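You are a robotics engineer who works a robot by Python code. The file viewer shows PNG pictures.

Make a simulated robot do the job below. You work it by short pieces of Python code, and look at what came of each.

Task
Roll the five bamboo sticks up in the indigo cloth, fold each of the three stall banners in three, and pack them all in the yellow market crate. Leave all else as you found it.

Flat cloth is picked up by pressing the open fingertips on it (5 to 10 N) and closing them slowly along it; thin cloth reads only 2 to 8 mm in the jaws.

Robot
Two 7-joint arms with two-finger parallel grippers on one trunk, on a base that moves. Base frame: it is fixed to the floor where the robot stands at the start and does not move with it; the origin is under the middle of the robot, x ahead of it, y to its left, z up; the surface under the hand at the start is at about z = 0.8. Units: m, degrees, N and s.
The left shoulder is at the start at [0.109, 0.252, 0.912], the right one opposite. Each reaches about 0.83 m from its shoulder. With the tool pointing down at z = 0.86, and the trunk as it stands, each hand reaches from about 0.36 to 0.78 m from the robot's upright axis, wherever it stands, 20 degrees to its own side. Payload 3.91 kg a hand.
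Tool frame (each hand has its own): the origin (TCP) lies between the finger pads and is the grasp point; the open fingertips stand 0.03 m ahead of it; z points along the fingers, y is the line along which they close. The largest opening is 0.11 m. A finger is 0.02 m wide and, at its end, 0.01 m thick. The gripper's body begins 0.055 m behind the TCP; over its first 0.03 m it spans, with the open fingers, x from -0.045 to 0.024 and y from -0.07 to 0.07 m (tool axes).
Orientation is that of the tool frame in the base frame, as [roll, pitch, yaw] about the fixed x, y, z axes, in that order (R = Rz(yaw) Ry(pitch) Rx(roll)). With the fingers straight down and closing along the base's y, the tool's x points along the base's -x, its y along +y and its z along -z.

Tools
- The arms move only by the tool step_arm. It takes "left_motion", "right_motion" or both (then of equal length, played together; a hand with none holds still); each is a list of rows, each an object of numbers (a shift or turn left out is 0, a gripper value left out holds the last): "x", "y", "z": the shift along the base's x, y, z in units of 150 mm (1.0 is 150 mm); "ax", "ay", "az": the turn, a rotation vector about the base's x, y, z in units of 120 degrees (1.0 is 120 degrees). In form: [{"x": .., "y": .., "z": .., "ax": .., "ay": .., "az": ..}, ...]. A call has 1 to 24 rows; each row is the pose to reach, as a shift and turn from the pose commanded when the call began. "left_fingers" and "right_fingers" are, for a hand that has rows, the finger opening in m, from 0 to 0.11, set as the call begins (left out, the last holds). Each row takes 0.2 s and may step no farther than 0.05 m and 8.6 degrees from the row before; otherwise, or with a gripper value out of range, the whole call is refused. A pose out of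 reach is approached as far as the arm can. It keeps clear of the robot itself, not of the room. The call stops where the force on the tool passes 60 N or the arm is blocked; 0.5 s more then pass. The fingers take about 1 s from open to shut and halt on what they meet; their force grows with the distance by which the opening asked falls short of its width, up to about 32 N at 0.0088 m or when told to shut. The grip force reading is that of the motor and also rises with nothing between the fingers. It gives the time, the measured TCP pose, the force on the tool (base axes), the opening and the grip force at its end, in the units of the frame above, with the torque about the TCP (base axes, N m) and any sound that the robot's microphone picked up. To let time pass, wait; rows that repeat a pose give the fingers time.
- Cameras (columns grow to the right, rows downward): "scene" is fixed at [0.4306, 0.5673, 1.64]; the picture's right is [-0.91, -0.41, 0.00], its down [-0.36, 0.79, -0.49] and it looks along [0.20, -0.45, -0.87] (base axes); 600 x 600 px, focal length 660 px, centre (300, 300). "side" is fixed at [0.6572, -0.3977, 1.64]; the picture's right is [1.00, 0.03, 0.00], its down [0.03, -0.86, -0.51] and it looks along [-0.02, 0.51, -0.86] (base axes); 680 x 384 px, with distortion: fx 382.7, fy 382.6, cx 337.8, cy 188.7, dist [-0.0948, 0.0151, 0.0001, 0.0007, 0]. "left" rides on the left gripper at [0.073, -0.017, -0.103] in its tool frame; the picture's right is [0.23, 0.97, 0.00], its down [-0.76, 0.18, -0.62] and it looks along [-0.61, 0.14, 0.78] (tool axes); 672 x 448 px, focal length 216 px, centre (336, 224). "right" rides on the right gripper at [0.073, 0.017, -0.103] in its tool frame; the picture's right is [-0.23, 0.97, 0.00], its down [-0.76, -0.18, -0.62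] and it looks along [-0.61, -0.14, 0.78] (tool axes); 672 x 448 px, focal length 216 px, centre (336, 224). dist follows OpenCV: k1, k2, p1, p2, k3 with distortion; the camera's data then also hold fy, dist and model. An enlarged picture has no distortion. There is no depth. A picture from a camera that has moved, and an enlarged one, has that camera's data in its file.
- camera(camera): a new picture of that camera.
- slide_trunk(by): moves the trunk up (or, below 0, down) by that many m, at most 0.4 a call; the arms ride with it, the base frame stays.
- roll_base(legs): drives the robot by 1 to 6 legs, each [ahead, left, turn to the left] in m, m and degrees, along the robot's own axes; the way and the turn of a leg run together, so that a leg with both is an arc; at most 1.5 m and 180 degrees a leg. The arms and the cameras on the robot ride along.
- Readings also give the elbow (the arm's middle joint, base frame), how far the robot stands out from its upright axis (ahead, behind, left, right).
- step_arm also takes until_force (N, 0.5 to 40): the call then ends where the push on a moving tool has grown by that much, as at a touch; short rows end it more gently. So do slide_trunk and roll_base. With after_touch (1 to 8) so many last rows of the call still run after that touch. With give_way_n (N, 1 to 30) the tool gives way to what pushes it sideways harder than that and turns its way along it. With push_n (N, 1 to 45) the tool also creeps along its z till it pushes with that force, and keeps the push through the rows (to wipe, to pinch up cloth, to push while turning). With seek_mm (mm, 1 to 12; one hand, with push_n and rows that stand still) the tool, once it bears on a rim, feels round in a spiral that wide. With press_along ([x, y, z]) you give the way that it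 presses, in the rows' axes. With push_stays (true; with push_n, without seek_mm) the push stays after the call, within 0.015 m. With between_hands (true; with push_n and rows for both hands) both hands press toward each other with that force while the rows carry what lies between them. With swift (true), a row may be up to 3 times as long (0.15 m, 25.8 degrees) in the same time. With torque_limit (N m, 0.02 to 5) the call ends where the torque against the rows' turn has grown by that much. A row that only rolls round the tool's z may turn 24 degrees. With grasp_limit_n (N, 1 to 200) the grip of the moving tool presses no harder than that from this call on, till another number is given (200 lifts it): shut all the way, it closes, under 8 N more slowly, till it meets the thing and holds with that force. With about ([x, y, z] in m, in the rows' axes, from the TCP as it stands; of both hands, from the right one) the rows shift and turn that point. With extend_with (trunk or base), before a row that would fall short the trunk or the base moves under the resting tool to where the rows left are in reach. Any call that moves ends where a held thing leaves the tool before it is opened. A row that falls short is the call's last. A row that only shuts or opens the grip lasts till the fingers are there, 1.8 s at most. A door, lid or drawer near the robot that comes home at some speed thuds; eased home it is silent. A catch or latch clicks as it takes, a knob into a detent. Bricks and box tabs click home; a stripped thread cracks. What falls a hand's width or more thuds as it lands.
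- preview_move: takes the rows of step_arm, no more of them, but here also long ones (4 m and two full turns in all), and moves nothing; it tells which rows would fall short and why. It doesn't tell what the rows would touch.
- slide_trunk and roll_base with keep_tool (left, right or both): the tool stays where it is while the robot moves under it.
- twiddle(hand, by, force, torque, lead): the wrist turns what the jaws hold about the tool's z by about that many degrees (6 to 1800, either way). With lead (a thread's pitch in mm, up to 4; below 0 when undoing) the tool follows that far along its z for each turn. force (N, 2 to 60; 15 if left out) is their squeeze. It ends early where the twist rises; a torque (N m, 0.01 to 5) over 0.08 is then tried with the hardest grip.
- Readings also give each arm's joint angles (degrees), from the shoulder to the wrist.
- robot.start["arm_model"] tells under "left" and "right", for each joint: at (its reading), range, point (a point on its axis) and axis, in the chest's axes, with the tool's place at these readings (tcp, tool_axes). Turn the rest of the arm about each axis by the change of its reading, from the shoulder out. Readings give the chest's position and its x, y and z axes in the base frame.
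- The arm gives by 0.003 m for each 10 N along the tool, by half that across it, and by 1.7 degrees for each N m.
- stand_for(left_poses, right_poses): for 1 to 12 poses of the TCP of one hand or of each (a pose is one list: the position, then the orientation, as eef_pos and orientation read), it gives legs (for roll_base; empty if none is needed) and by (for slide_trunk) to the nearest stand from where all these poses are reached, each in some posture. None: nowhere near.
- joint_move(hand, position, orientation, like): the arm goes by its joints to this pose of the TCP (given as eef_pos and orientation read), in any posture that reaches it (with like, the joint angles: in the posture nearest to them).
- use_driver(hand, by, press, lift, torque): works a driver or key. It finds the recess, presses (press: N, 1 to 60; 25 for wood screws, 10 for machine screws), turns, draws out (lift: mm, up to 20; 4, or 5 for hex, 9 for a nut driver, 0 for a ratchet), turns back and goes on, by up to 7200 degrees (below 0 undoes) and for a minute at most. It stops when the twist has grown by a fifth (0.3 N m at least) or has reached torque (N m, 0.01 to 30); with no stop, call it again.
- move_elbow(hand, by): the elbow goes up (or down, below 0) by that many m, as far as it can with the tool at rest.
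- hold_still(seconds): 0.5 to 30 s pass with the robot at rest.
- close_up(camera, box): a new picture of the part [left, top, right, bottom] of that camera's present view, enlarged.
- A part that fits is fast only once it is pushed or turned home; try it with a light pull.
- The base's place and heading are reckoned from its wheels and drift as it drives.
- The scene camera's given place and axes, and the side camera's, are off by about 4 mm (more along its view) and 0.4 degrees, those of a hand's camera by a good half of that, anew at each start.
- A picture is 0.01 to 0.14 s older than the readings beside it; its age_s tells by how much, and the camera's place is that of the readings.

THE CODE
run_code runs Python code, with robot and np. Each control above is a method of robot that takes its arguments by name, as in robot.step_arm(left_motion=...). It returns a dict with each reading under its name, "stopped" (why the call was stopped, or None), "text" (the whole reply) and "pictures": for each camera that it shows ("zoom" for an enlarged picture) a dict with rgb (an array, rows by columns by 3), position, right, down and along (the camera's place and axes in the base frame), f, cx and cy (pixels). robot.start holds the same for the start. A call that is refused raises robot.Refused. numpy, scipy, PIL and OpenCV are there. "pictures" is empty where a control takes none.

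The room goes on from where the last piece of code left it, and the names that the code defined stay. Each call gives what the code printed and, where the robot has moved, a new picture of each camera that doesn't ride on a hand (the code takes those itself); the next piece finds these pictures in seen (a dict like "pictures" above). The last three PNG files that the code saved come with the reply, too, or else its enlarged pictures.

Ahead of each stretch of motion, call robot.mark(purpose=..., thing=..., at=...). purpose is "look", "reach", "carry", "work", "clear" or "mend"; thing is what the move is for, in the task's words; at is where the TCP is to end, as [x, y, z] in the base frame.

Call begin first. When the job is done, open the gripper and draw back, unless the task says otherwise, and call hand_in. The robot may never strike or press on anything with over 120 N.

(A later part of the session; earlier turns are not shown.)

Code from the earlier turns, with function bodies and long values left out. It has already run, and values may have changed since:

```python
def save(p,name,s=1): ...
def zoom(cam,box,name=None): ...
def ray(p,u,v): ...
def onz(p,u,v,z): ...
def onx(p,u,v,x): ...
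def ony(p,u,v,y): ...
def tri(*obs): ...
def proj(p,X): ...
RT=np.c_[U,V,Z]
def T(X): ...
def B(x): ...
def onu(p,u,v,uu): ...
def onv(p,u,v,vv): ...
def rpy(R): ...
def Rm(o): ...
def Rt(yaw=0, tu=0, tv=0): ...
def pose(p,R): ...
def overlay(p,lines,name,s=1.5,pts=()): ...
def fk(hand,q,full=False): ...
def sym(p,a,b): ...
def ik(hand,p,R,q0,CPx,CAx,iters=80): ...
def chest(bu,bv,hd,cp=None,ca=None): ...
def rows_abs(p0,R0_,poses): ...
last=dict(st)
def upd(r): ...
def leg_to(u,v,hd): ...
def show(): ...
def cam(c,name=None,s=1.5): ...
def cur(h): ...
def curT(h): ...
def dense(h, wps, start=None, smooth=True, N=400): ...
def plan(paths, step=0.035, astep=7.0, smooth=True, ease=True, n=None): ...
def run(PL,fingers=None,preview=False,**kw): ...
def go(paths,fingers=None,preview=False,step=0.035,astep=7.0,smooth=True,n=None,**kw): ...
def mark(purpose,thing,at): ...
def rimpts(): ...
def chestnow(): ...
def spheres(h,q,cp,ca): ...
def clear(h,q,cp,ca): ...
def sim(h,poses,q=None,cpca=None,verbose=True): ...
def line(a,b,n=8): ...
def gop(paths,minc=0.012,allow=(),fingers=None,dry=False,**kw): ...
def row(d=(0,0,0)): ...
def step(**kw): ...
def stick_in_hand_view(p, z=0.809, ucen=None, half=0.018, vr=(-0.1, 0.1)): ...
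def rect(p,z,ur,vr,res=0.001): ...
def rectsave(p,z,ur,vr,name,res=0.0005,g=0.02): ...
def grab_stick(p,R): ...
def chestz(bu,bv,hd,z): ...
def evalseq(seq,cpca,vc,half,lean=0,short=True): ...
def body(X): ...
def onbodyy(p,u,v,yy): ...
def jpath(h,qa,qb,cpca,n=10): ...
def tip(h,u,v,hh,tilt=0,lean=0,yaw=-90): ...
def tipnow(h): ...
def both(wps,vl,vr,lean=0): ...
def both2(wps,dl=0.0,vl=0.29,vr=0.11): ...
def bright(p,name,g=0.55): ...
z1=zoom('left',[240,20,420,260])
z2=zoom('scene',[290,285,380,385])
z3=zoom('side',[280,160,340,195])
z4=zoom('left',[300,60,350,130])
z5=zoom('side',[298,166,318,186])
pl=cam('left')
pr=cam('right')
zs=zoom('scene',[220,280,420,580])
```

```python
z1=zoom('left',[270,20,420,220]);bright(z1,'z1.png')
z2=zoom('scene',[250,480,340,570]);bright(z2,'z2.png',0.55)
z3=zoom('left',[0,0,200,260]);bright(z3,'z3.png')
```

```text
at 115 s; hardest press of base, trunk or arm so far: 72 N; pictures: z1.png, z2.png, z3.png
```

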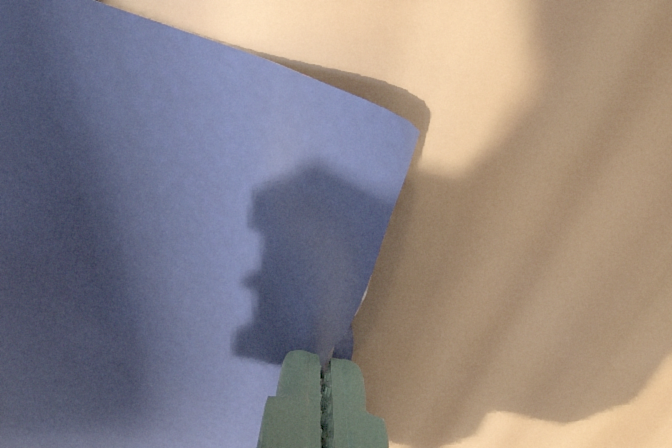

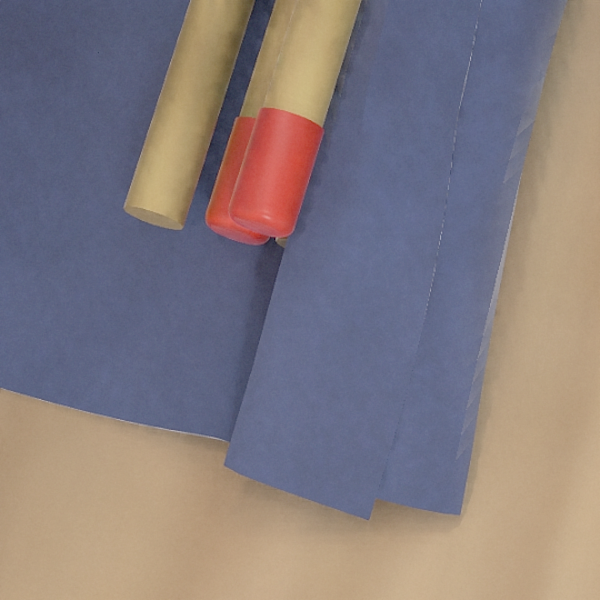

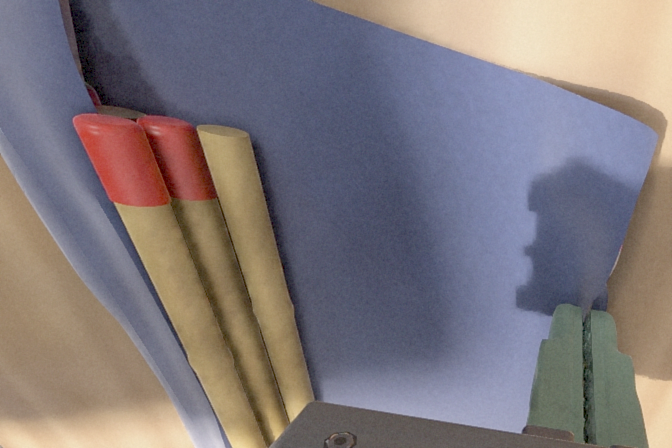

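```python
mark('clear','far edge of the indigo cloth',[0.71,0.30,0.86])
gop({'left':[tip('left',0.703,0.2997,0.0012)],'right':[tip('right',0.699,0.101,-0.0008)]},n=1)
print(last['left_force'],last['right_force'])
rw=[row([d,0,0]) for d in(0.005,0.011,0.015)]
step(left_motion=rw,right_motion=rw,left_fingers=0.04,right_fingers=0.04)
print(last['left_force'],last['right_force'])
mark('reach','near flap of the indigo cloth',[0.52,0.29,0.85])
gop(both2([(0.71,0.032,0),(0.62,0.052,6),(0.535,0.042,14),(0.526,0.028,16)],dl=0.002,vl=0.295,vr=0.105),step=0.035)
show();print(tipnow('left'),tipnow('right'))
pl=cam('left');pr=cam('right')
rectsave(pl,0.810,(0.46,0.78),(0.2,0.42),'z1.png',res=0.0004)
rectsave(pr,0.814,(0.46,0.78),(0.0,0.24),'z2.png',res=0.0004)
zs=zoom('scene',[140,260,400,580]);bright(zs,'z3.png',0.7)
```

```text
sim left err 0.0 lim 36 j 6 q [107.  20. -96.  78.  83. -79. -32.] elbow [0.523 0.54  1.081] {'crate': (0.315, 'wrist'), 'table': (0.114, 'cam'), 'wall': (0.238, 'wrist'), 'banner': (0.094, 'wrist'), 'rail': (0.287, 'wrist')}
 sim right err 0.0 lim 38 j 6 q [ 110.   23. -100.   83.  -95.   77.  -28.] elbow [ 0.534 -0.15   1.095] {'crate': (0.117, 'fore'), 'table': (0.116, 'cam'), 'wall': (0.246, 'wrist'), 'banner': (0.099, 'wrist'), 'rail': (0.288, 'fore')}
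preview 1 every row is in reach
left joints allow a turn about the tool's z of: [140.0, -200.0]
right joints allow a turn about the tool's z of: [200.0, -140.0]
hardest press of base, trunk or arm so far: 72 N
stops so far: 1
[0.3, 0.0, 1.6] [-0.4, -0.6, 4.6]
[-0.9, -0.4, 1.7] [-0.7, -0.3, 2.9]
 sim left err 0.0 lim 13 j 4 q [ 108.   30. -103.  131.   58.  -85.   13.] elbow [0.502 0.598 1.09 ] {'crate': (0.309, 'wrist'), 'table': (0.13, 'cam'), 'wall': (0.225, 'wrist'), 'banner': (0.073, 'wrist'), 'rail': (0.258, 'wrist')}
 sim right err 0.0 lim 11 j 4 q [ 113.   30. -107.  133. -121.   84.   18.] elbow [ 0.52  -0.191  1.11 ] {'crate': (0.13, 'fore'), 'table': (0.136, 'cam'), 'wall': (0.233, 'wrist'), 'banner': (0.078, 'wrist'), 'rail': (0.257, 'wrist')}
preview 8 every row is in reach
left joints allow a turn about the tool's z of: [210.0, -180.0]
right joints allow a turn about the tool's z of: [180.0, -220.0]
hardest press of base, trunk or arm so far: 72 N
stops so far: 1
left tcp [0.5247 0.2941 0.8559] z [ 0.28 -0.   -0.96] y [0.96 0.   0.28] w 0.0399 gf 0.1 F [0.8 0.2 0.5] 
    elbow [0.502 0.598 1.09 ] q [108.4, 30.0, -102.8, 130.3, 57.9, -85.2, 13.0]
right tcp [0.5182 0.1046 0.86  ] z [ 0.27  0.   -0.96] y [ 0.96 -0.    0.27] w 0.0405 gf 0.0 F [ 0.1 -0.5  0.1] 
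    elbow [ 0.52  -0.192  1.112] q [113.0, 30.5, -107.1, 133.1, -120.8, 83.0, 18.4]
base [0.1462 0.1992] 1.4 chest [0.194  0.1977 1.1483] t 118.7 stopped None
[0.529  0.294  0.0276] [0.5264 0.1046 0.0275]
at 119 s; hardest press of base, trunk or arm so far: 72 N; pictures: scene, side, z1.png, z2.png, z3.png
```

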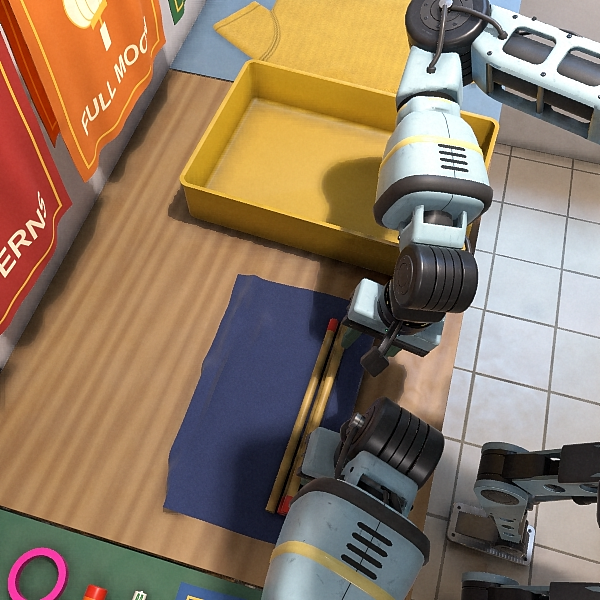

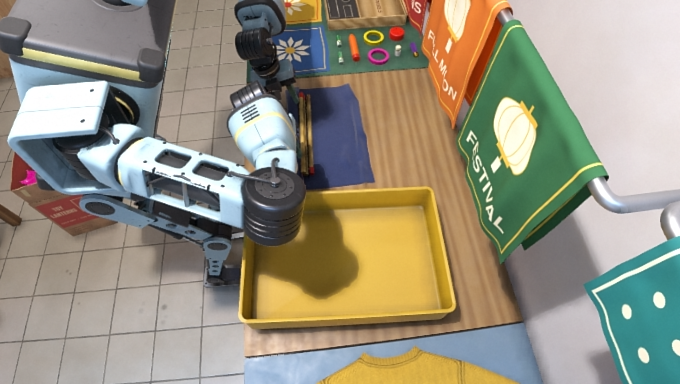

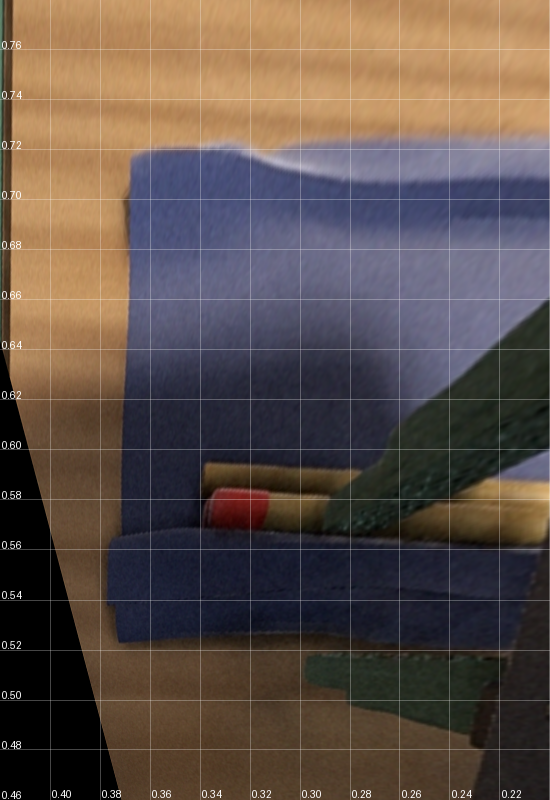

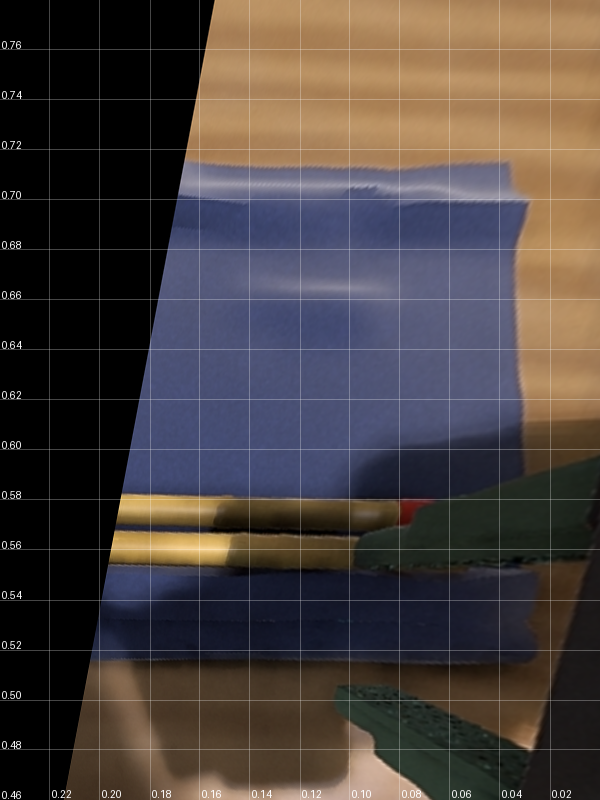

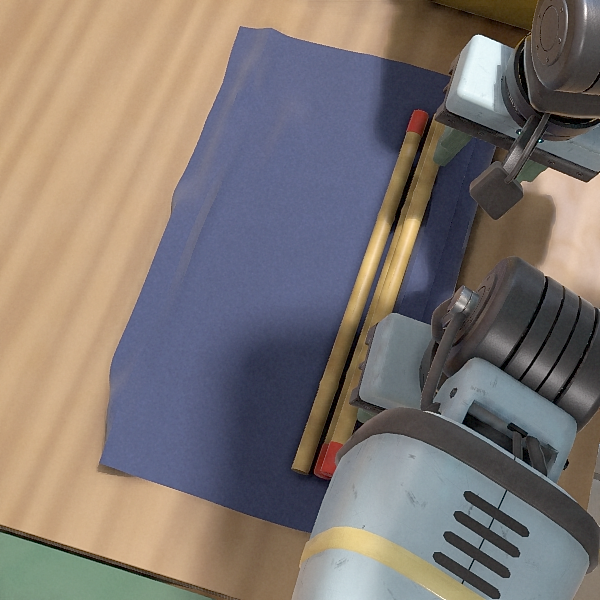

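```python
def both3(wps,dl=0.0,vl=0.295,vr=0.105,yaw=0):
    return {'left':[tip('left',w[0]+dl,vl,w[1],w[2],0,w[3] if len(w)>3 else yaw) for w in wps],'right':[tip('right',w[0],vr,w[1],w[2],0,w[3] if len(w)>3 else yaw) for w in wps]}
mark('reach','hem of the near flap of the indigo cloth',[0.545,0.295,0.845])
gop(both3([(0.53,0.038,9,-60),(0.538,0.036,2,-15),(0.540,0.025,0,0)],dl=0.008),fingers={'left':0.028,'right':0.028},astep=8.3)
show();print(tipnow('left'),tipnow('right'))
pl=cam('left');pr=cam('right')
rectsave(pl,0.8135,(0.48,0.64),(0.2,0.42),'z1.png',res=0.0003)
rectsave(pr,0.8176,(0.48,0.64),(0.0,0.22),'z2.png',res=0.0003)
bright(pl,'z3.png')
```

```text
sim left err 0.0001 lim 15 j 4 q [ 99.  30. -87. 116.  73. -91.  84.] elbow [0.492 0.598 1.048] {'crate': (0.299, 'cam'), 'table': (0.132, 'cam'), 'wall': (0.393, 'wrist'), 'banner': (0.228, 'wrist'), 'rail': (0.357, 'wrist')}
 sim right err 0.0001 lim 11 j 4 q [ 121.   29. -112.  120.  -97.   71.  -87.] elbow [ 0.524 -0.186  1.151] {'crate': (0.135, 'fore'), 'table': (0.142, 'cam'), 'wall': (0.404, 'fore'), 'banner': (0.234, 'fore'), 'rail': (0.302, 'elbow')}
preview 12 every row is in reach
left joints allow a turn about the tool's z of: [260.0, -100.0]
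right joints allow a turn about the tool's z of: [260.0, -80.0]
hardest press of base, trunk or arm so far: 72 N
stops so far: 1
left tcp [0.552  0.2959 0.8542] z [ 0. -0. -1.] y [-0.  1. -0.] w 0.0279 gf 0.0 F [-0.  -0.2  0.3] 
    elbow [0.492 0.599 1.048] q [99.1, 30.5, -87.5, 116.3, 73.5, -90.8, 84.2]
right tcp [0.5403 0.1054 0.8582] z [ 0.   -0.01 -1.  ] y [-0.    1.   -0.01] w 0.0279 gf 0.0 F [-0.  -0.3  0.1] 
    elbow [ 0.524 -0.186  1.146] q [120.3, 29.2, -110.7, 120.3, -97.1, 72.5, -87.3]
base [0.1461 0.1991] 1.4 chest [0.1939 0.1978 1.1469] t 121.5 stopped None
[0.548  0.2958 0.0247] [0.5403 0.1052 0.0246]
at 122 s; hardest press of base, trunk or arm so far: 72 N; pictures: scene, side, z1.png, z2.png, z3.png
```

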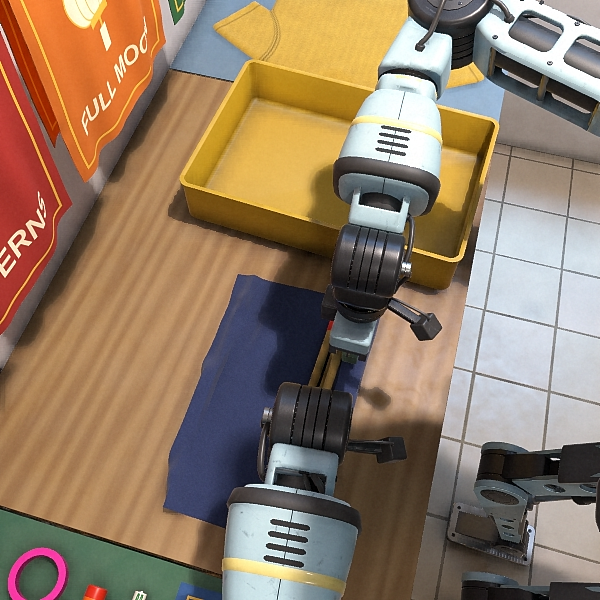

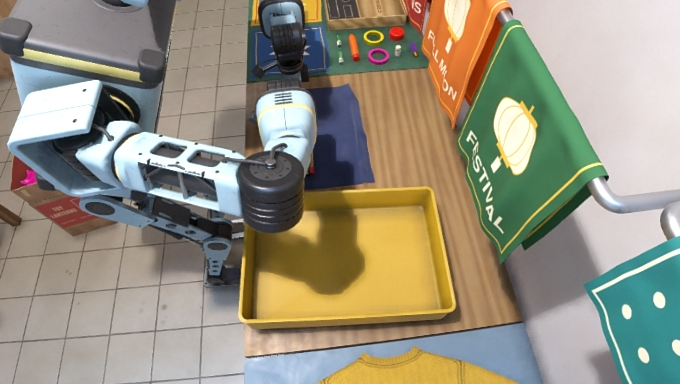

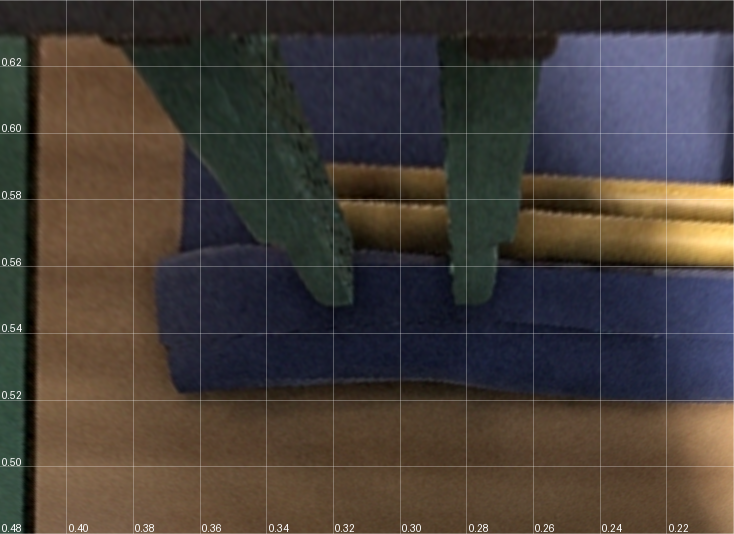

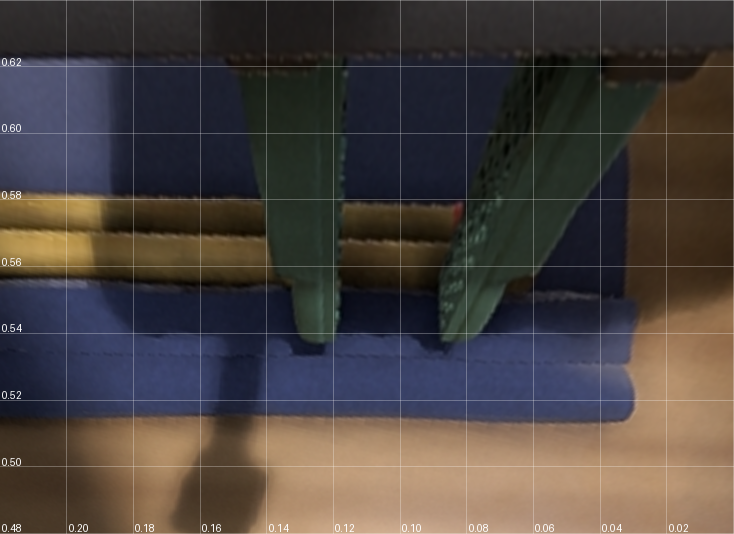

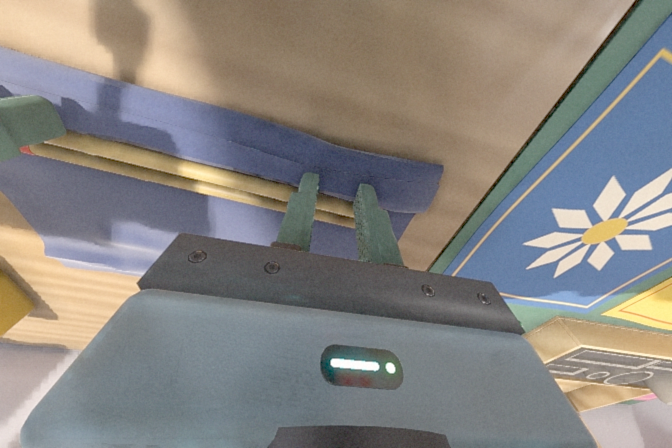

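```python
mark('work','pinch the hem of the indigo cloth',[0.545,0.285,0.843])
gop(both3([(0.540,0.0155,0,0)],dl=0.007),n=2)
r=step(left_motion=[row()]*4,right_motion=[row()]*4,push_n=5)
show();print(tipnow('left'),tipnow('right'))
pl=cam('left');pr=cam('right');bright(pl,'z1.png');bright(pr,'z2.png',0.7)
```

```text
sim left err 0.0 lim 25 j 6 q [ 98.  30. -88. 116.  72. -90.  84.] elbow [0.491 0.598 1.043] {'crate': (0.297, 'cam'), 'table': (0.128, 'cam'), 'wall': (0.393, 'wrist'), 'banner': (0.229, 'wrist'), 'rail': (0.362, 'wrist')}
 sim right err 0.0 lim 24 j 4 q [ 119.   29. -111.  120.  -98.   72.  -87.] elbow [ 0.524 -0.186  1.141] {'crate': (0.138, 'fore'), 'table': (0.132, 'cam'), 'wall': (0.404, 'fore'), 'banner': (0.235, 'fore'), 'rail': (0.307, 'elbow')}
preview 2 every row is in reach
left joints allow a turn about the tool's z of: [260.0, -100.0]
right joints allow a turn about the tool's z of: [260.0, -80.0]
hardest press of base, trunk or arm so far: 72 N
stops so far: 1
left tcp [0.5509 0.2948 0.8427] z [ 0.  0. -1.] y [0. 1. 0.] w 0.0279 gf 0.1 F [-0.2  0.5  5.2] 
    elbow [0.491 0.597 1.042] q [97.9, 30.1, -88.4, 115.7, 71.8, -90.1, 84.0]
right tcp [0.5398 0.1051 0.8461] z [ 0.01  0.01 -1.  ] y [-0.    1.    0.01] w 0.0279 gf 0.1 F [-0.2 -1.4  5.8] 
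    elbow [ 0.524 -0.186  1.142] q [119.4, 29.2, -112.3, 120.0, -99.2, 70.4, -86.9]
base [0.1461 0.1992] 1.4 chest [0.1935 0.1979 1.1475] t 123.7 stopped None
[0.547  0.2949 0.0132] [0.5401 0.1052 0.0125]
at 124 s; hardest press of base, trunk or arm so far: 72 N; pictures: scene, side, z1.png, z2.png
```

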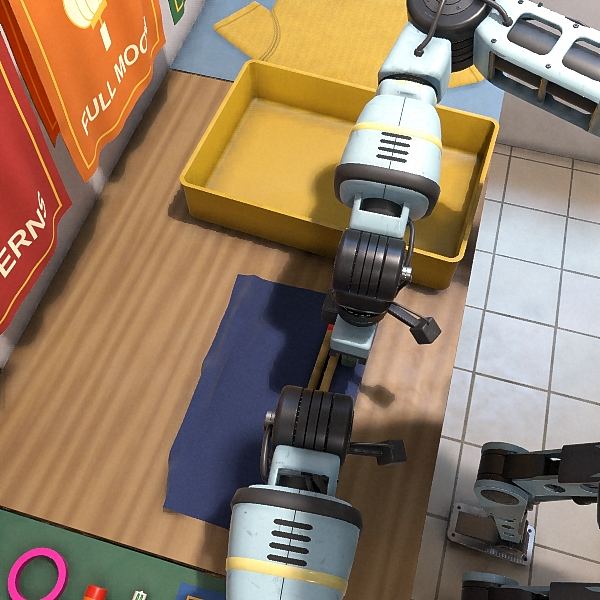

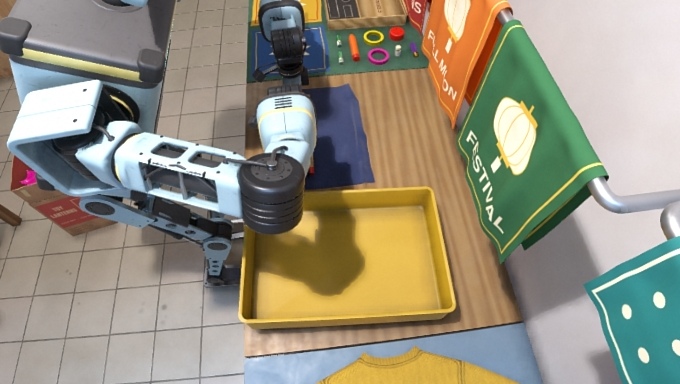

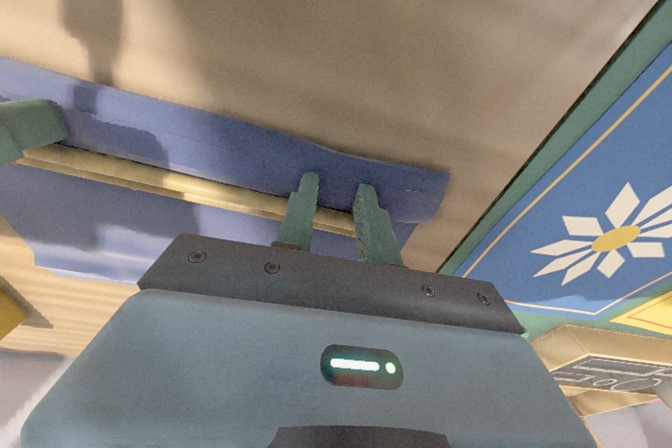

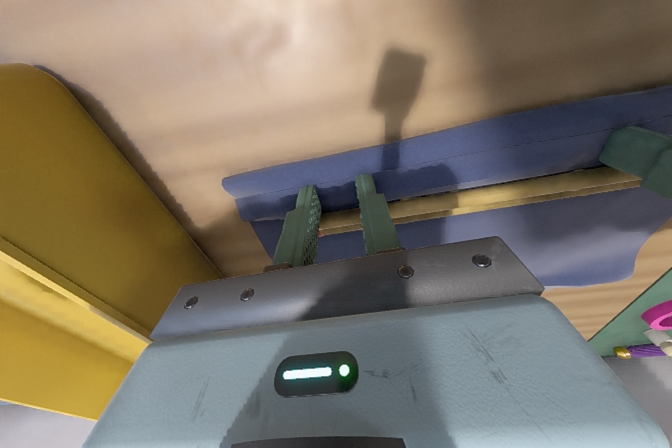

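```python
ds=(0.004,0.008,0.011,0.012,0.012)
r=step(left_motion=[row([0,-d,0]) for d in ds],right_motion=[row([0,d,0]) for d in ds],push_n=5,left_fingers=0.0,right_fingers=0.0,grasp_limit_n=15)
show();print(tipnow('left'),tipnow('right'))
pl=cam('left');pr=cam('right');bright(pl,'z1.png');bright(pr,'z2.png',0.7)
```

```text
left tcp [0.5508 0.2824 0.8431] z [ 0.  0. -1.] y [0.01 1.   0.  ] w 0.0018 gf 32.0 F [-0.   0.4  4.6] 
    elbow [0.496 0.585 1.04 ] q [97.9, 27.9, -88.3, 114.5, 71.8, -90.6, 84.7]
right tcp [0.54   0.117  0.8461] z [ 0.01  0.   -1.  ] y [0. 1. 0.] w 0.0018 gf 31.8 F [-0.2 -1.6  4.7] 
    elbow [ 0.529 -0.174  1.14 ] q [119.0, 27.2, -111.6, 118.7, -98.6, 70.8, -86.0]
base [0.1461 0.1991] 1.4 chest [0.1935 0.1978 1.1475] t 125.3 stopped None
[0.5469 0.2825 0.0136] [0.5402 0.1171 0.0125]
at 126 s; hardest press of base, trunk or arm so far: 72 N; pictures: scene, side, z1.png, z2.png
```

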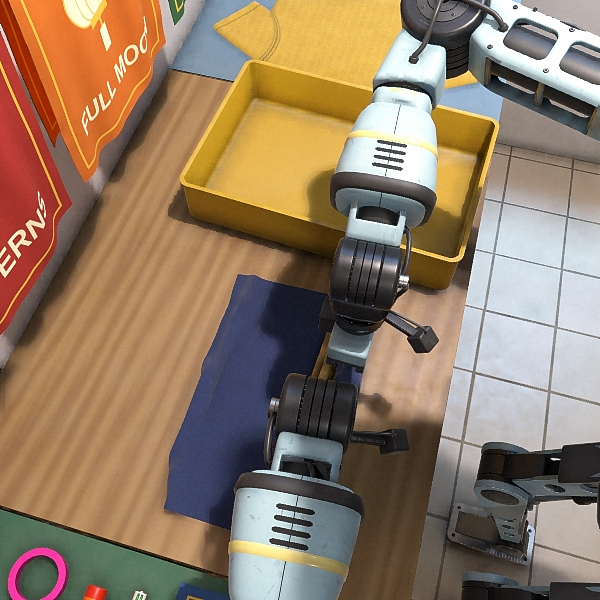

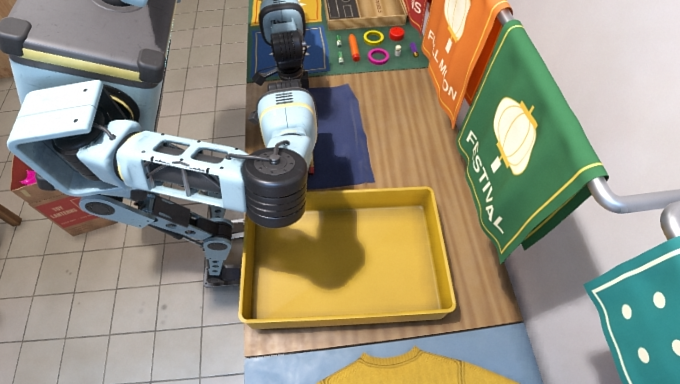

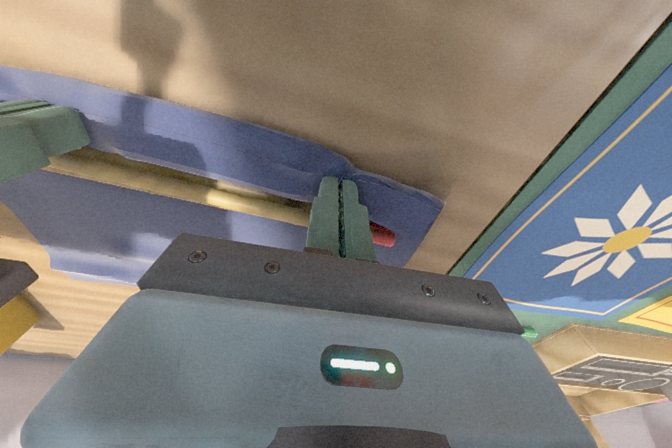

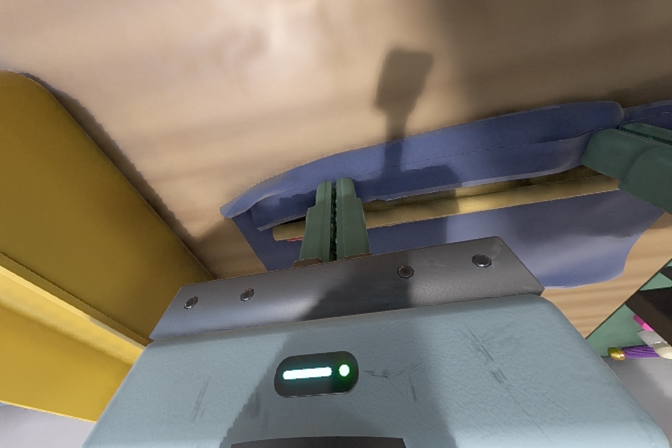

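```python
mark('work','lift the near flap over the bamboo sticks',[0.54,0.283,0.885])
vl,vr=0.2825,0.117
gop(both3([(0.536,0.03,0,0),(0.533,0.048,0,0)],dl=0.007,vl=vl,vr=vr),step=0.012)
show();print(tipnow('left'),tipnow('right'))
pl=cam('left');pr=cam('right');bright(pl,'z1.png');bright(pr,'z2.png',0.7)
z3=zoom('side',[270,150,340,195]);bright(z3,'z3.png',0.7)
```

```text
sim left err 0.0001 lim 21 j 6 q [101.  28. -86. 118.  76. -94.  87.] elbow [0.499 0.588 1.056] {'crate': (0.286, 'cam'), 'table': (0.132, 'cam'), 'wall': (0.396, 'wrist'), 'banner': (0.231, 'wrist'), 'rail': (0.348, 'wrist')}
 sim right err 0.0001 lim 22 j 4 q [ 123.   28. -109.  122.  -94.   73.  -86.] elbow [ 0.526 -0.178  1.161] {'crate': (0.145, 'fore'), 'table': (0.136, 'cam'), 'wall': (0.405, 'elbow'), 'banner': (0.232, 'elbow'), 'rail': (0.297, 'elbow')}
preview 4 every row is in reach
left joints allow a turn about the tool's z of: [260.0, -90.0]
right joints allow a turn about the tool's z of: [260.0, -80.0]
hardest press of base, trunk or arm so far: 72 N
stops so far: 1
left tcp [0.5443 0.2833 0.8756] z [-0. -0. -1.] y [-0.  1. -0.] w 0.0018 gf 16.9 F [-0.1 -0.2  0.1] 
    elbow [0.499 0.588 1.053] q [100.1, 28.4, -85.4, 117.4, 75.7, -93.7, 87.0]
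right tcp [0.533  0.1168 0.8799] z [-0.  0. -1.] y [-0.01  1.    0.  ] w 0.0018 gf 16.6 F [-0.1 -0.4  0.1] 
    elbow [ 0.526 -0.179  1.158] q [122.1, 28.1, -108.7, 121.6, -94.3, 73.6, -85.8]
base [0.1461 0.1992] 1.4 chest [0.194  0.1979 1.1474] t 127.0 stopped None
[0.5402 0.2833 0.0461] [0.533  0.1168 0.0463]
at 128 s; hardest press of base, trunk or arm so far: 72 N; pictures: scene, side, z1.png, z2.png, z3.png
```

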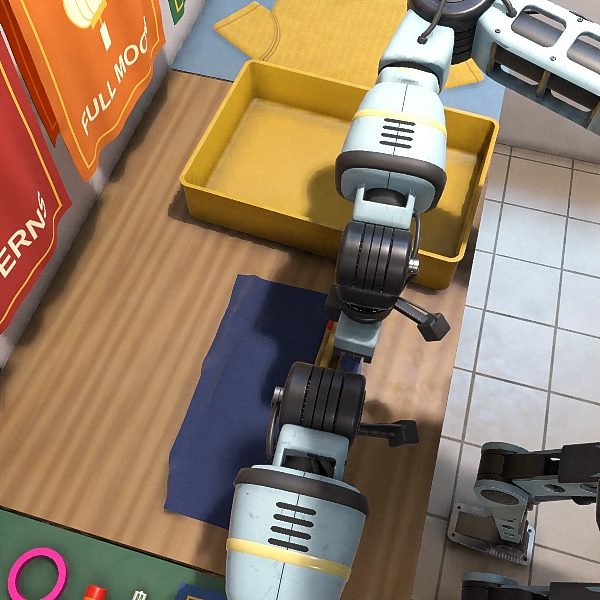

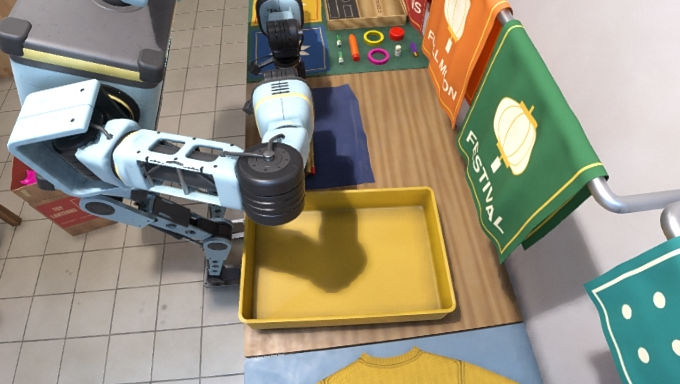

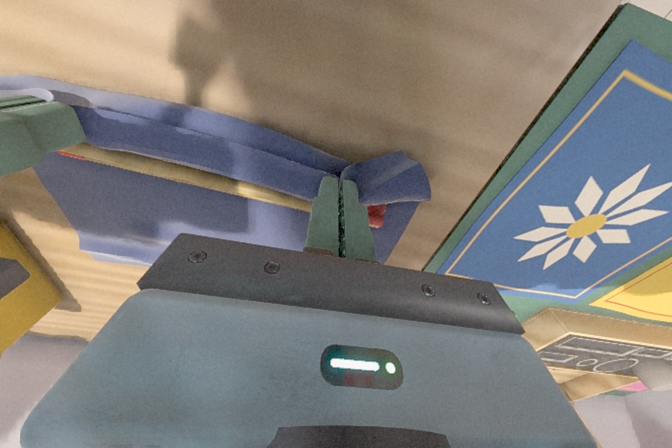

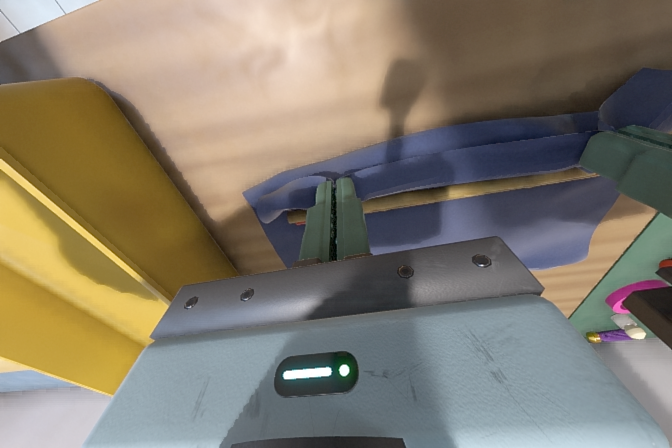

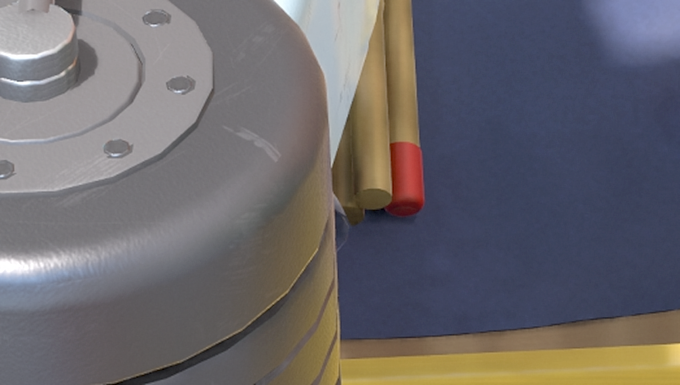

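```python
gop(both3([(0.546,0.063,0,0)],dl=0.007,vl=vl,vr=vr),n=4)
show();print(tipnow('left'),tipnow('right'))
z1=zoom('left',[310,120,460,260]);bright(z1,'z1.png')
z2=zoom('right',[220,130,370,270]);bright(z2,'z2.png',0.6)
z3=zoom('side',[290,160,330,190]);bright(z3,'z3.png',0.7)
```

```text
sim left err 0.0001 lim 20 j 6 q [102.  28. -84. 116.  78. -95.  85.] elbow [0.503 0.586 1.063] {'crate': (0.295, 'cam'), 'table': (0.162, 'cam'), 'wall': (0.388, 'wrist'), 'banner': (0.216, 'wrist'), 'rail': (0.329, 'wrist')}
 sim right err 0.0001 lim 23 j 4 q [ 124.   28. -107.  120.  -91.   75.  -88.] elbow [ 0.525 -0.18   1.168] {'crate': (0.169, 'fore'), 'table': (0.166, 'cam'), 'wall': (0.399, 'fore'), 'banner': (0.226, 'fore'), 'rail': (0.294, 'elbow')}
preview 4 every row is in reach
left joints allow a turn about the tool's z of: [260.0, -90.0]
right joints allow a turn about the tool's z of: [260.0, -80.0]
hardest press of base, trunk or arm so far: 72 N
stops so far: 1
left tcp [0.5571 0.2819 0.8926] z [ 0.  0. -1.] y [-0.  1.  0.] w 0.0018 gf 16.4 F [-0.1  0.1  0.3] 
    elbow [0.503 0.585 1.063] q [101.8, 27.8, -83.8, 115.7, 77.6, -95.0, 85.6]
right tcp [0.546  0.1172 0.8965] z [ 0.  0. -1.] y [0. 1. 0.] w 0.0018 gf 16.8 F [-0.  -0.3 -0.2] 
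    elbow [ 0.525 -0.181  1.166] q [123.5, 28.4, -107.1, 119.6, -91.5, 74.9, -88.2]
base [0.1461 0.1992] 1.4 chest [0.194  0.1979 1.1474] t 129.0 stopped None
[0.5532 0.282  0.0631] [0.546  0.1173 0.0629]
at 129 s; hardest press of base, trunk or arm so far: 72 N; pictures: scene, side, z1.png, z2.png, z3.png
```

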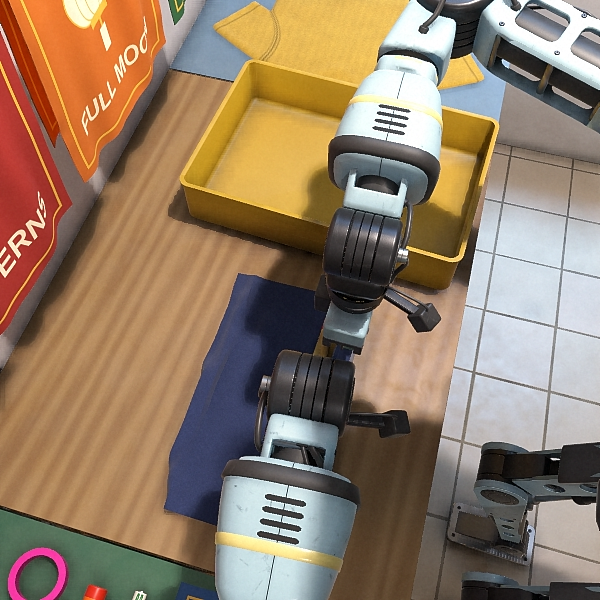

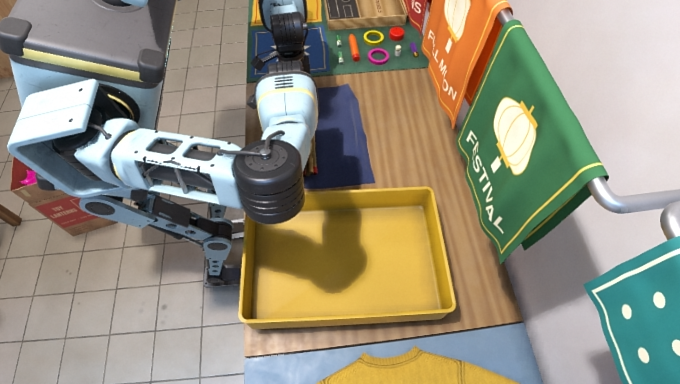

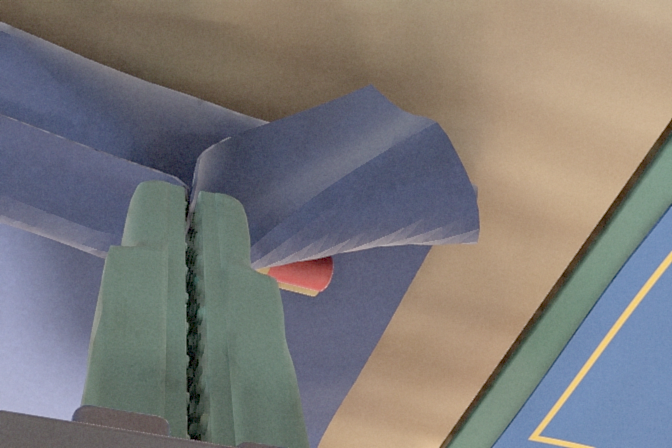

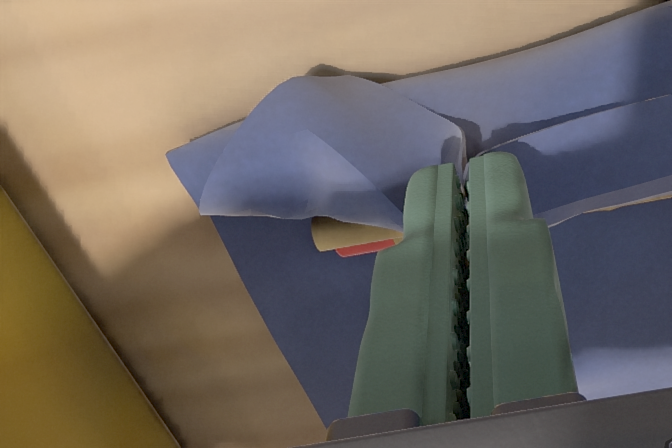

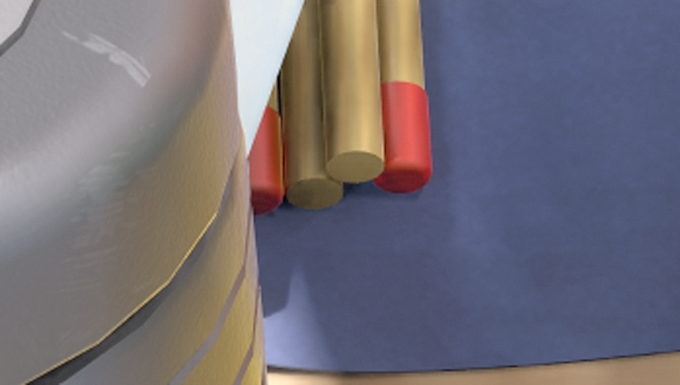

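```python
for k,a,z in [('4',(403,178),0.806),('3',(315,192),0.806),('2',(255,198),0.806),('5',(355,165),0.815)]: print('side',k,T(onz(z3,*a,z)))
for k,a,z in [('rear base',(450,68),0.806),('rear base2',(600,22),0.806),('5',(330,237),0.819),('4',(350,250),0.81)]: print('right',k,T(onz(z2,*a,z)))
for k,a,z in [('rear base',(100,60),0.802),('5',(315,275),0.815)]: print('left',k,T(onz(z1,*a,z)))
zs=zoom('scene',[300,320,390,410]);bright(zs,'z1.png',0.6)
pl=cam('left');bright(pl,'z2.png')
pr=cam('right');bright(pr,'z3.png')
```

```text
side 4 [0.5947 0.0569 0.806 ]
side 3 [0.5768 0.0555 0.806 ]
side 2 [0.5646 0.0554 0.806 ]
side 5 [0.5854 0.0552 0.815 ]
right rear base [0.5395 0.1132 0.806 ]
right rear base2 [0.5367 0.1558 0.806 ]
right 5 [0.5778 0.0655 0.819 ]
right 4 [0.5894 0.0667 0.81  ]
left rear base [0.5469 0.259  0.802 ]
left 5 [0.5919 0.3351 0.815 ]
at 129 s; hardest press of base, trunk or arm so far: 72 N; pictures: z1.png, z2.png, z3.png
```

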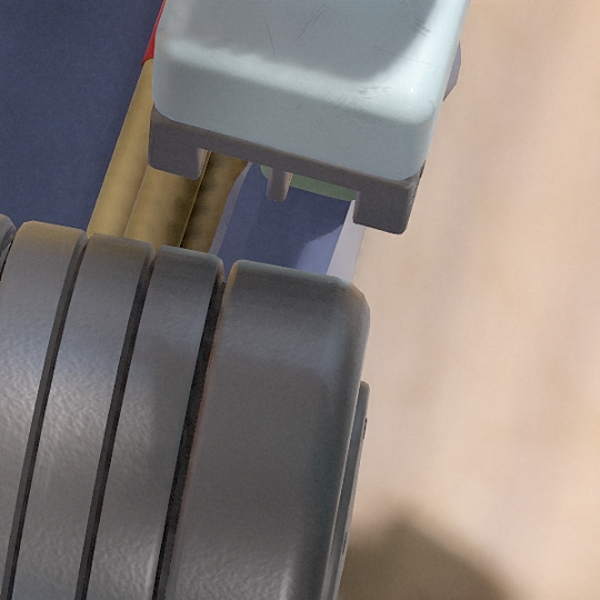

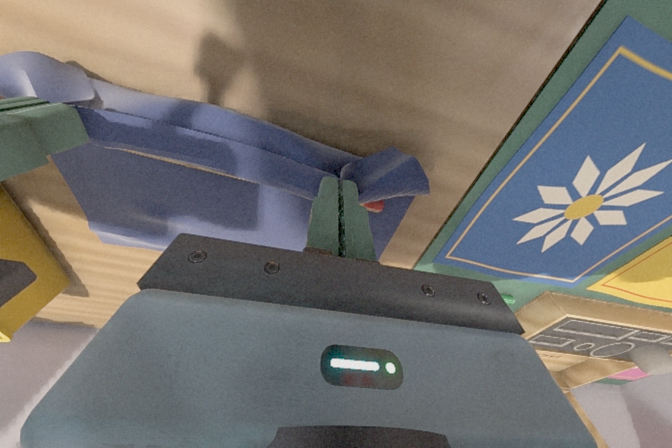

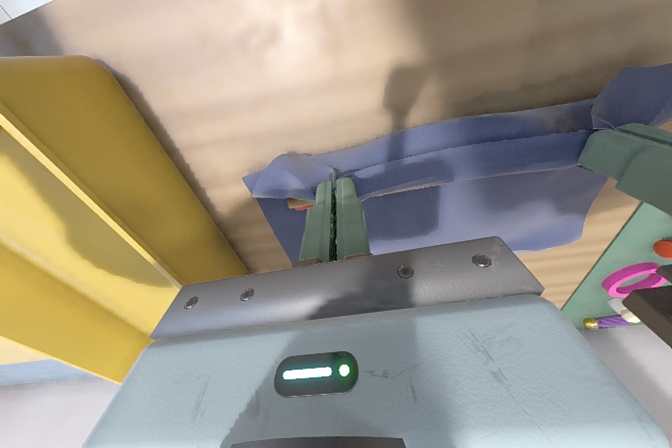

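```python
gop(both3([(0.548,0.080,0,0)],dl=0.007,vl=vl,vr=vr),n=4)
show();print(tipnow('left'),tipnow('right'))
z1=zoom('left',[310,120,460,260]);bright(z1,'z1.png')
z2=zoom('right',[220,130,370,270]);bright(z2,'z2.png',0.6)
z3=zoom('side',[290,160,330,190]);bright(z3,'z3.png',0.7)
```

```text
sim left err 0.0 lim 19 j 6 q [103.  28. -82. 116.  80. -96.  85.] elbow [0.505 0.585 1.071] {'crate': (0.3, 'cam'), 'table': (0.179, 'cam'), 'wall': (0.386, 'wrist'), 'banner': (0.213, 'wrist'), 'rail': (0.316, 'wrist')}
 sim right err 0.0001 lim 24 j 4 q [ 125.   29. -106.  120.  -89.   76.  -89.] elbow [ 0.523 -0.182  1.176] {'crate': (0.183, 'fore'), 'table': (0.183, 'cam'), 'wall': (0.397, 'wrist'), 'banner': (0.224, 'wrist'), 'rail': (0.292, 'elbow')}
preview 4 every row is in reach
left joints allow a turn about the tool's z of: [250.0, -90.0]
right joints allow a turn about the tool's z of: [260.0, -80.0]
hardest press of base, trunk or arm so far: 72 N
stops so far: 1
left tcp [0.5582 0.2826 0.9093] z [-0.01 -0.   -1.  ] y [-0.  1. -0.] w 0.0018 gf 17.0 F [ 0.1 -0.2 -0.2] 
    elbow [0.505 0.585 1.07 ] q [103.1, 27.8, -82.2, 115.7, 80.1, -96.4, 85.5]
right tcp [0.5484 0.117  0.9137] z [ 0.  0. -1.] y [0. 1. 0.] w 0.0018 gf 16.2 F [ 0.1 -0.3 -0.1] 
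    elbow [ 0.523 -0.183  1.175] q [125.1, 28.8, -105.5, 119.7, -89.2, 76.4, -88.9]
base [0.1461 0.1992] 1.4 chest [0.1939 0.1978 1.1475] t 130.5 stopped None
[0.5541 0.2826 0.0798] [0.5484 0.117  0.0801]
at 131 s; hardest press of base, trunk or arm so far: 72 N; pictures: scene, side, z1.png, z2.png, z3.png
```

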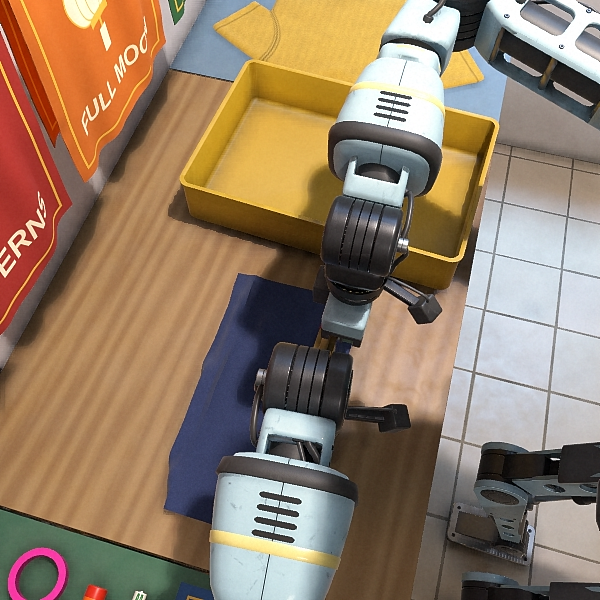

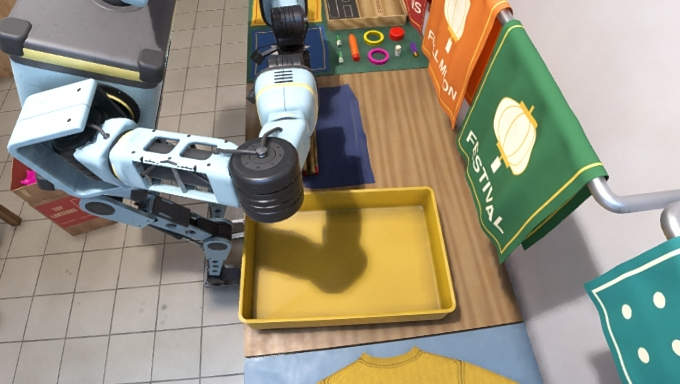

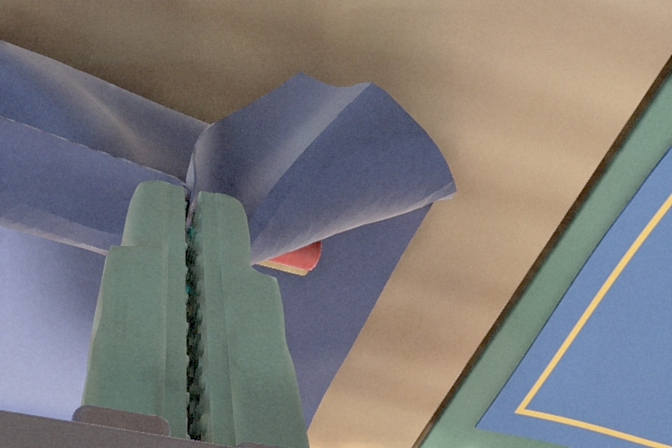

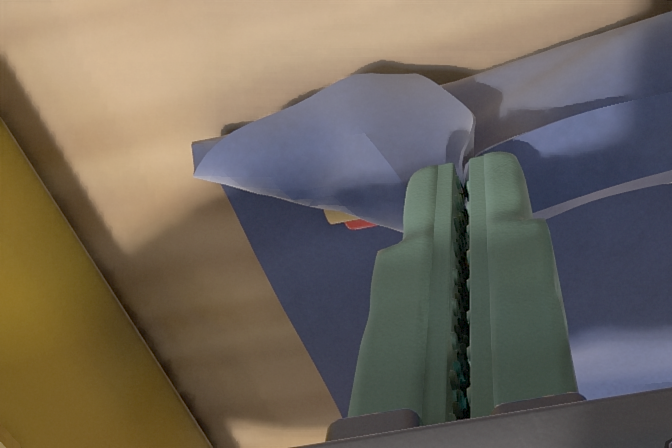

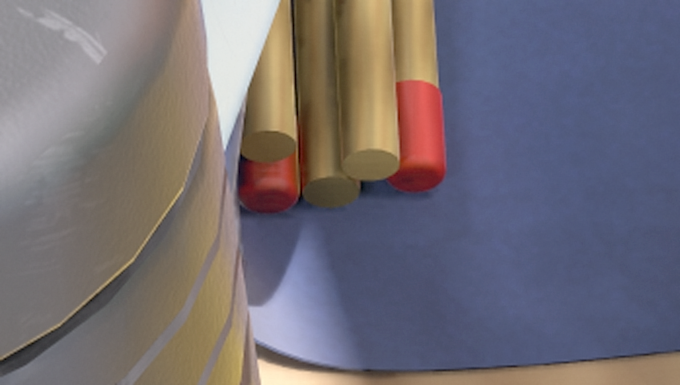

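```python
mark('work','wind the near flap over the bamboo sticks',[0.625,0.283,0.845])
gop(both3([(0.57,0.071,-10,0),(0.593,0.053,-22,0),(0.603,0.033,-33,0),(0.604,0.019,-40,0)],dl=0.006,vl=vl,vr=vr),step=0.014)
show();print(tipnow('left'),tipnow('right'))
pl=cam('left');pr=cam('right');bright(pl,'z1.png');bright(pr,'z2.png',0.7)
zs=zoom('scene',[220,280,420,580]);bright(zs,'z3.png',0.7)
```

```text
sim left err 0.0 lim 5 j 6 q [  98.    9.  -83.   56.  102. -110.   49.] elbow [0.523 0.48  1.035] {'crate': (0.29, 'wrist'), 'table': (0.129, 'wrist'), 'wall': (0.19, 'wrist'), 'banner': (0.077, 'wrist'), 'rail': (0.266, 'wrist')}
 sim right err 0.0 lim 17 j 6 q [ 109.   14. -104.   64.  -59.   98. -130.] elbow [ 0.544 -0.097  1.085] {'crate': (0.106, 'fore'), 'table': (0.133, 'wrist'), 'wall': (0.2, 'wrist'), 'banner': (0.082, 'wrist'), 'rail': (0.268, 'wrist')}
preview 9 every row is in reach
left joints allow a turn about the tool's z of: [220.0, -130.0]
right joints allow a turn about the tool's z of: [320.0, -40.0]
hardest press of base, trunk or arm so far: 72 N
stops so far: 1
left tcp [0.6335 0.2823 0.8413] z [-0.64 -0.   -0.77] y [ 0.    1.   -0.01] w 0.0018 gf 16.5 F [-1.  -0.6  0.5] 
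    elbow [0.526 0.482 1.047] q [100.4, 9.4, -88.8, 56.2, 106.6, -107.1, 48.3]
right tcp [0.6227 0.117  0.8462] z [-0.64 -0.   -0.77] y [-0.  1. -0.] w 0.0018 gf 16.5 F [-0.  -0.2  0.1] 
    elbow [ 0.544 -0.097  1.085] q [108.4, 13.6, -103.9, 64.1, -59.5, 98.0, -130.1]
base [0.1461 0.1992] 1.4 chest [0.1934 0.1978 1.1483] t 133.3 stopped None
[0.6104 0.2822 0.0187] [0.6034 0.1169 0.0196]
at 133 s; hardest press of base, trunk or arm so far: 72 N; pictures: scene, side, z1.png, z2.png, z3.png
```

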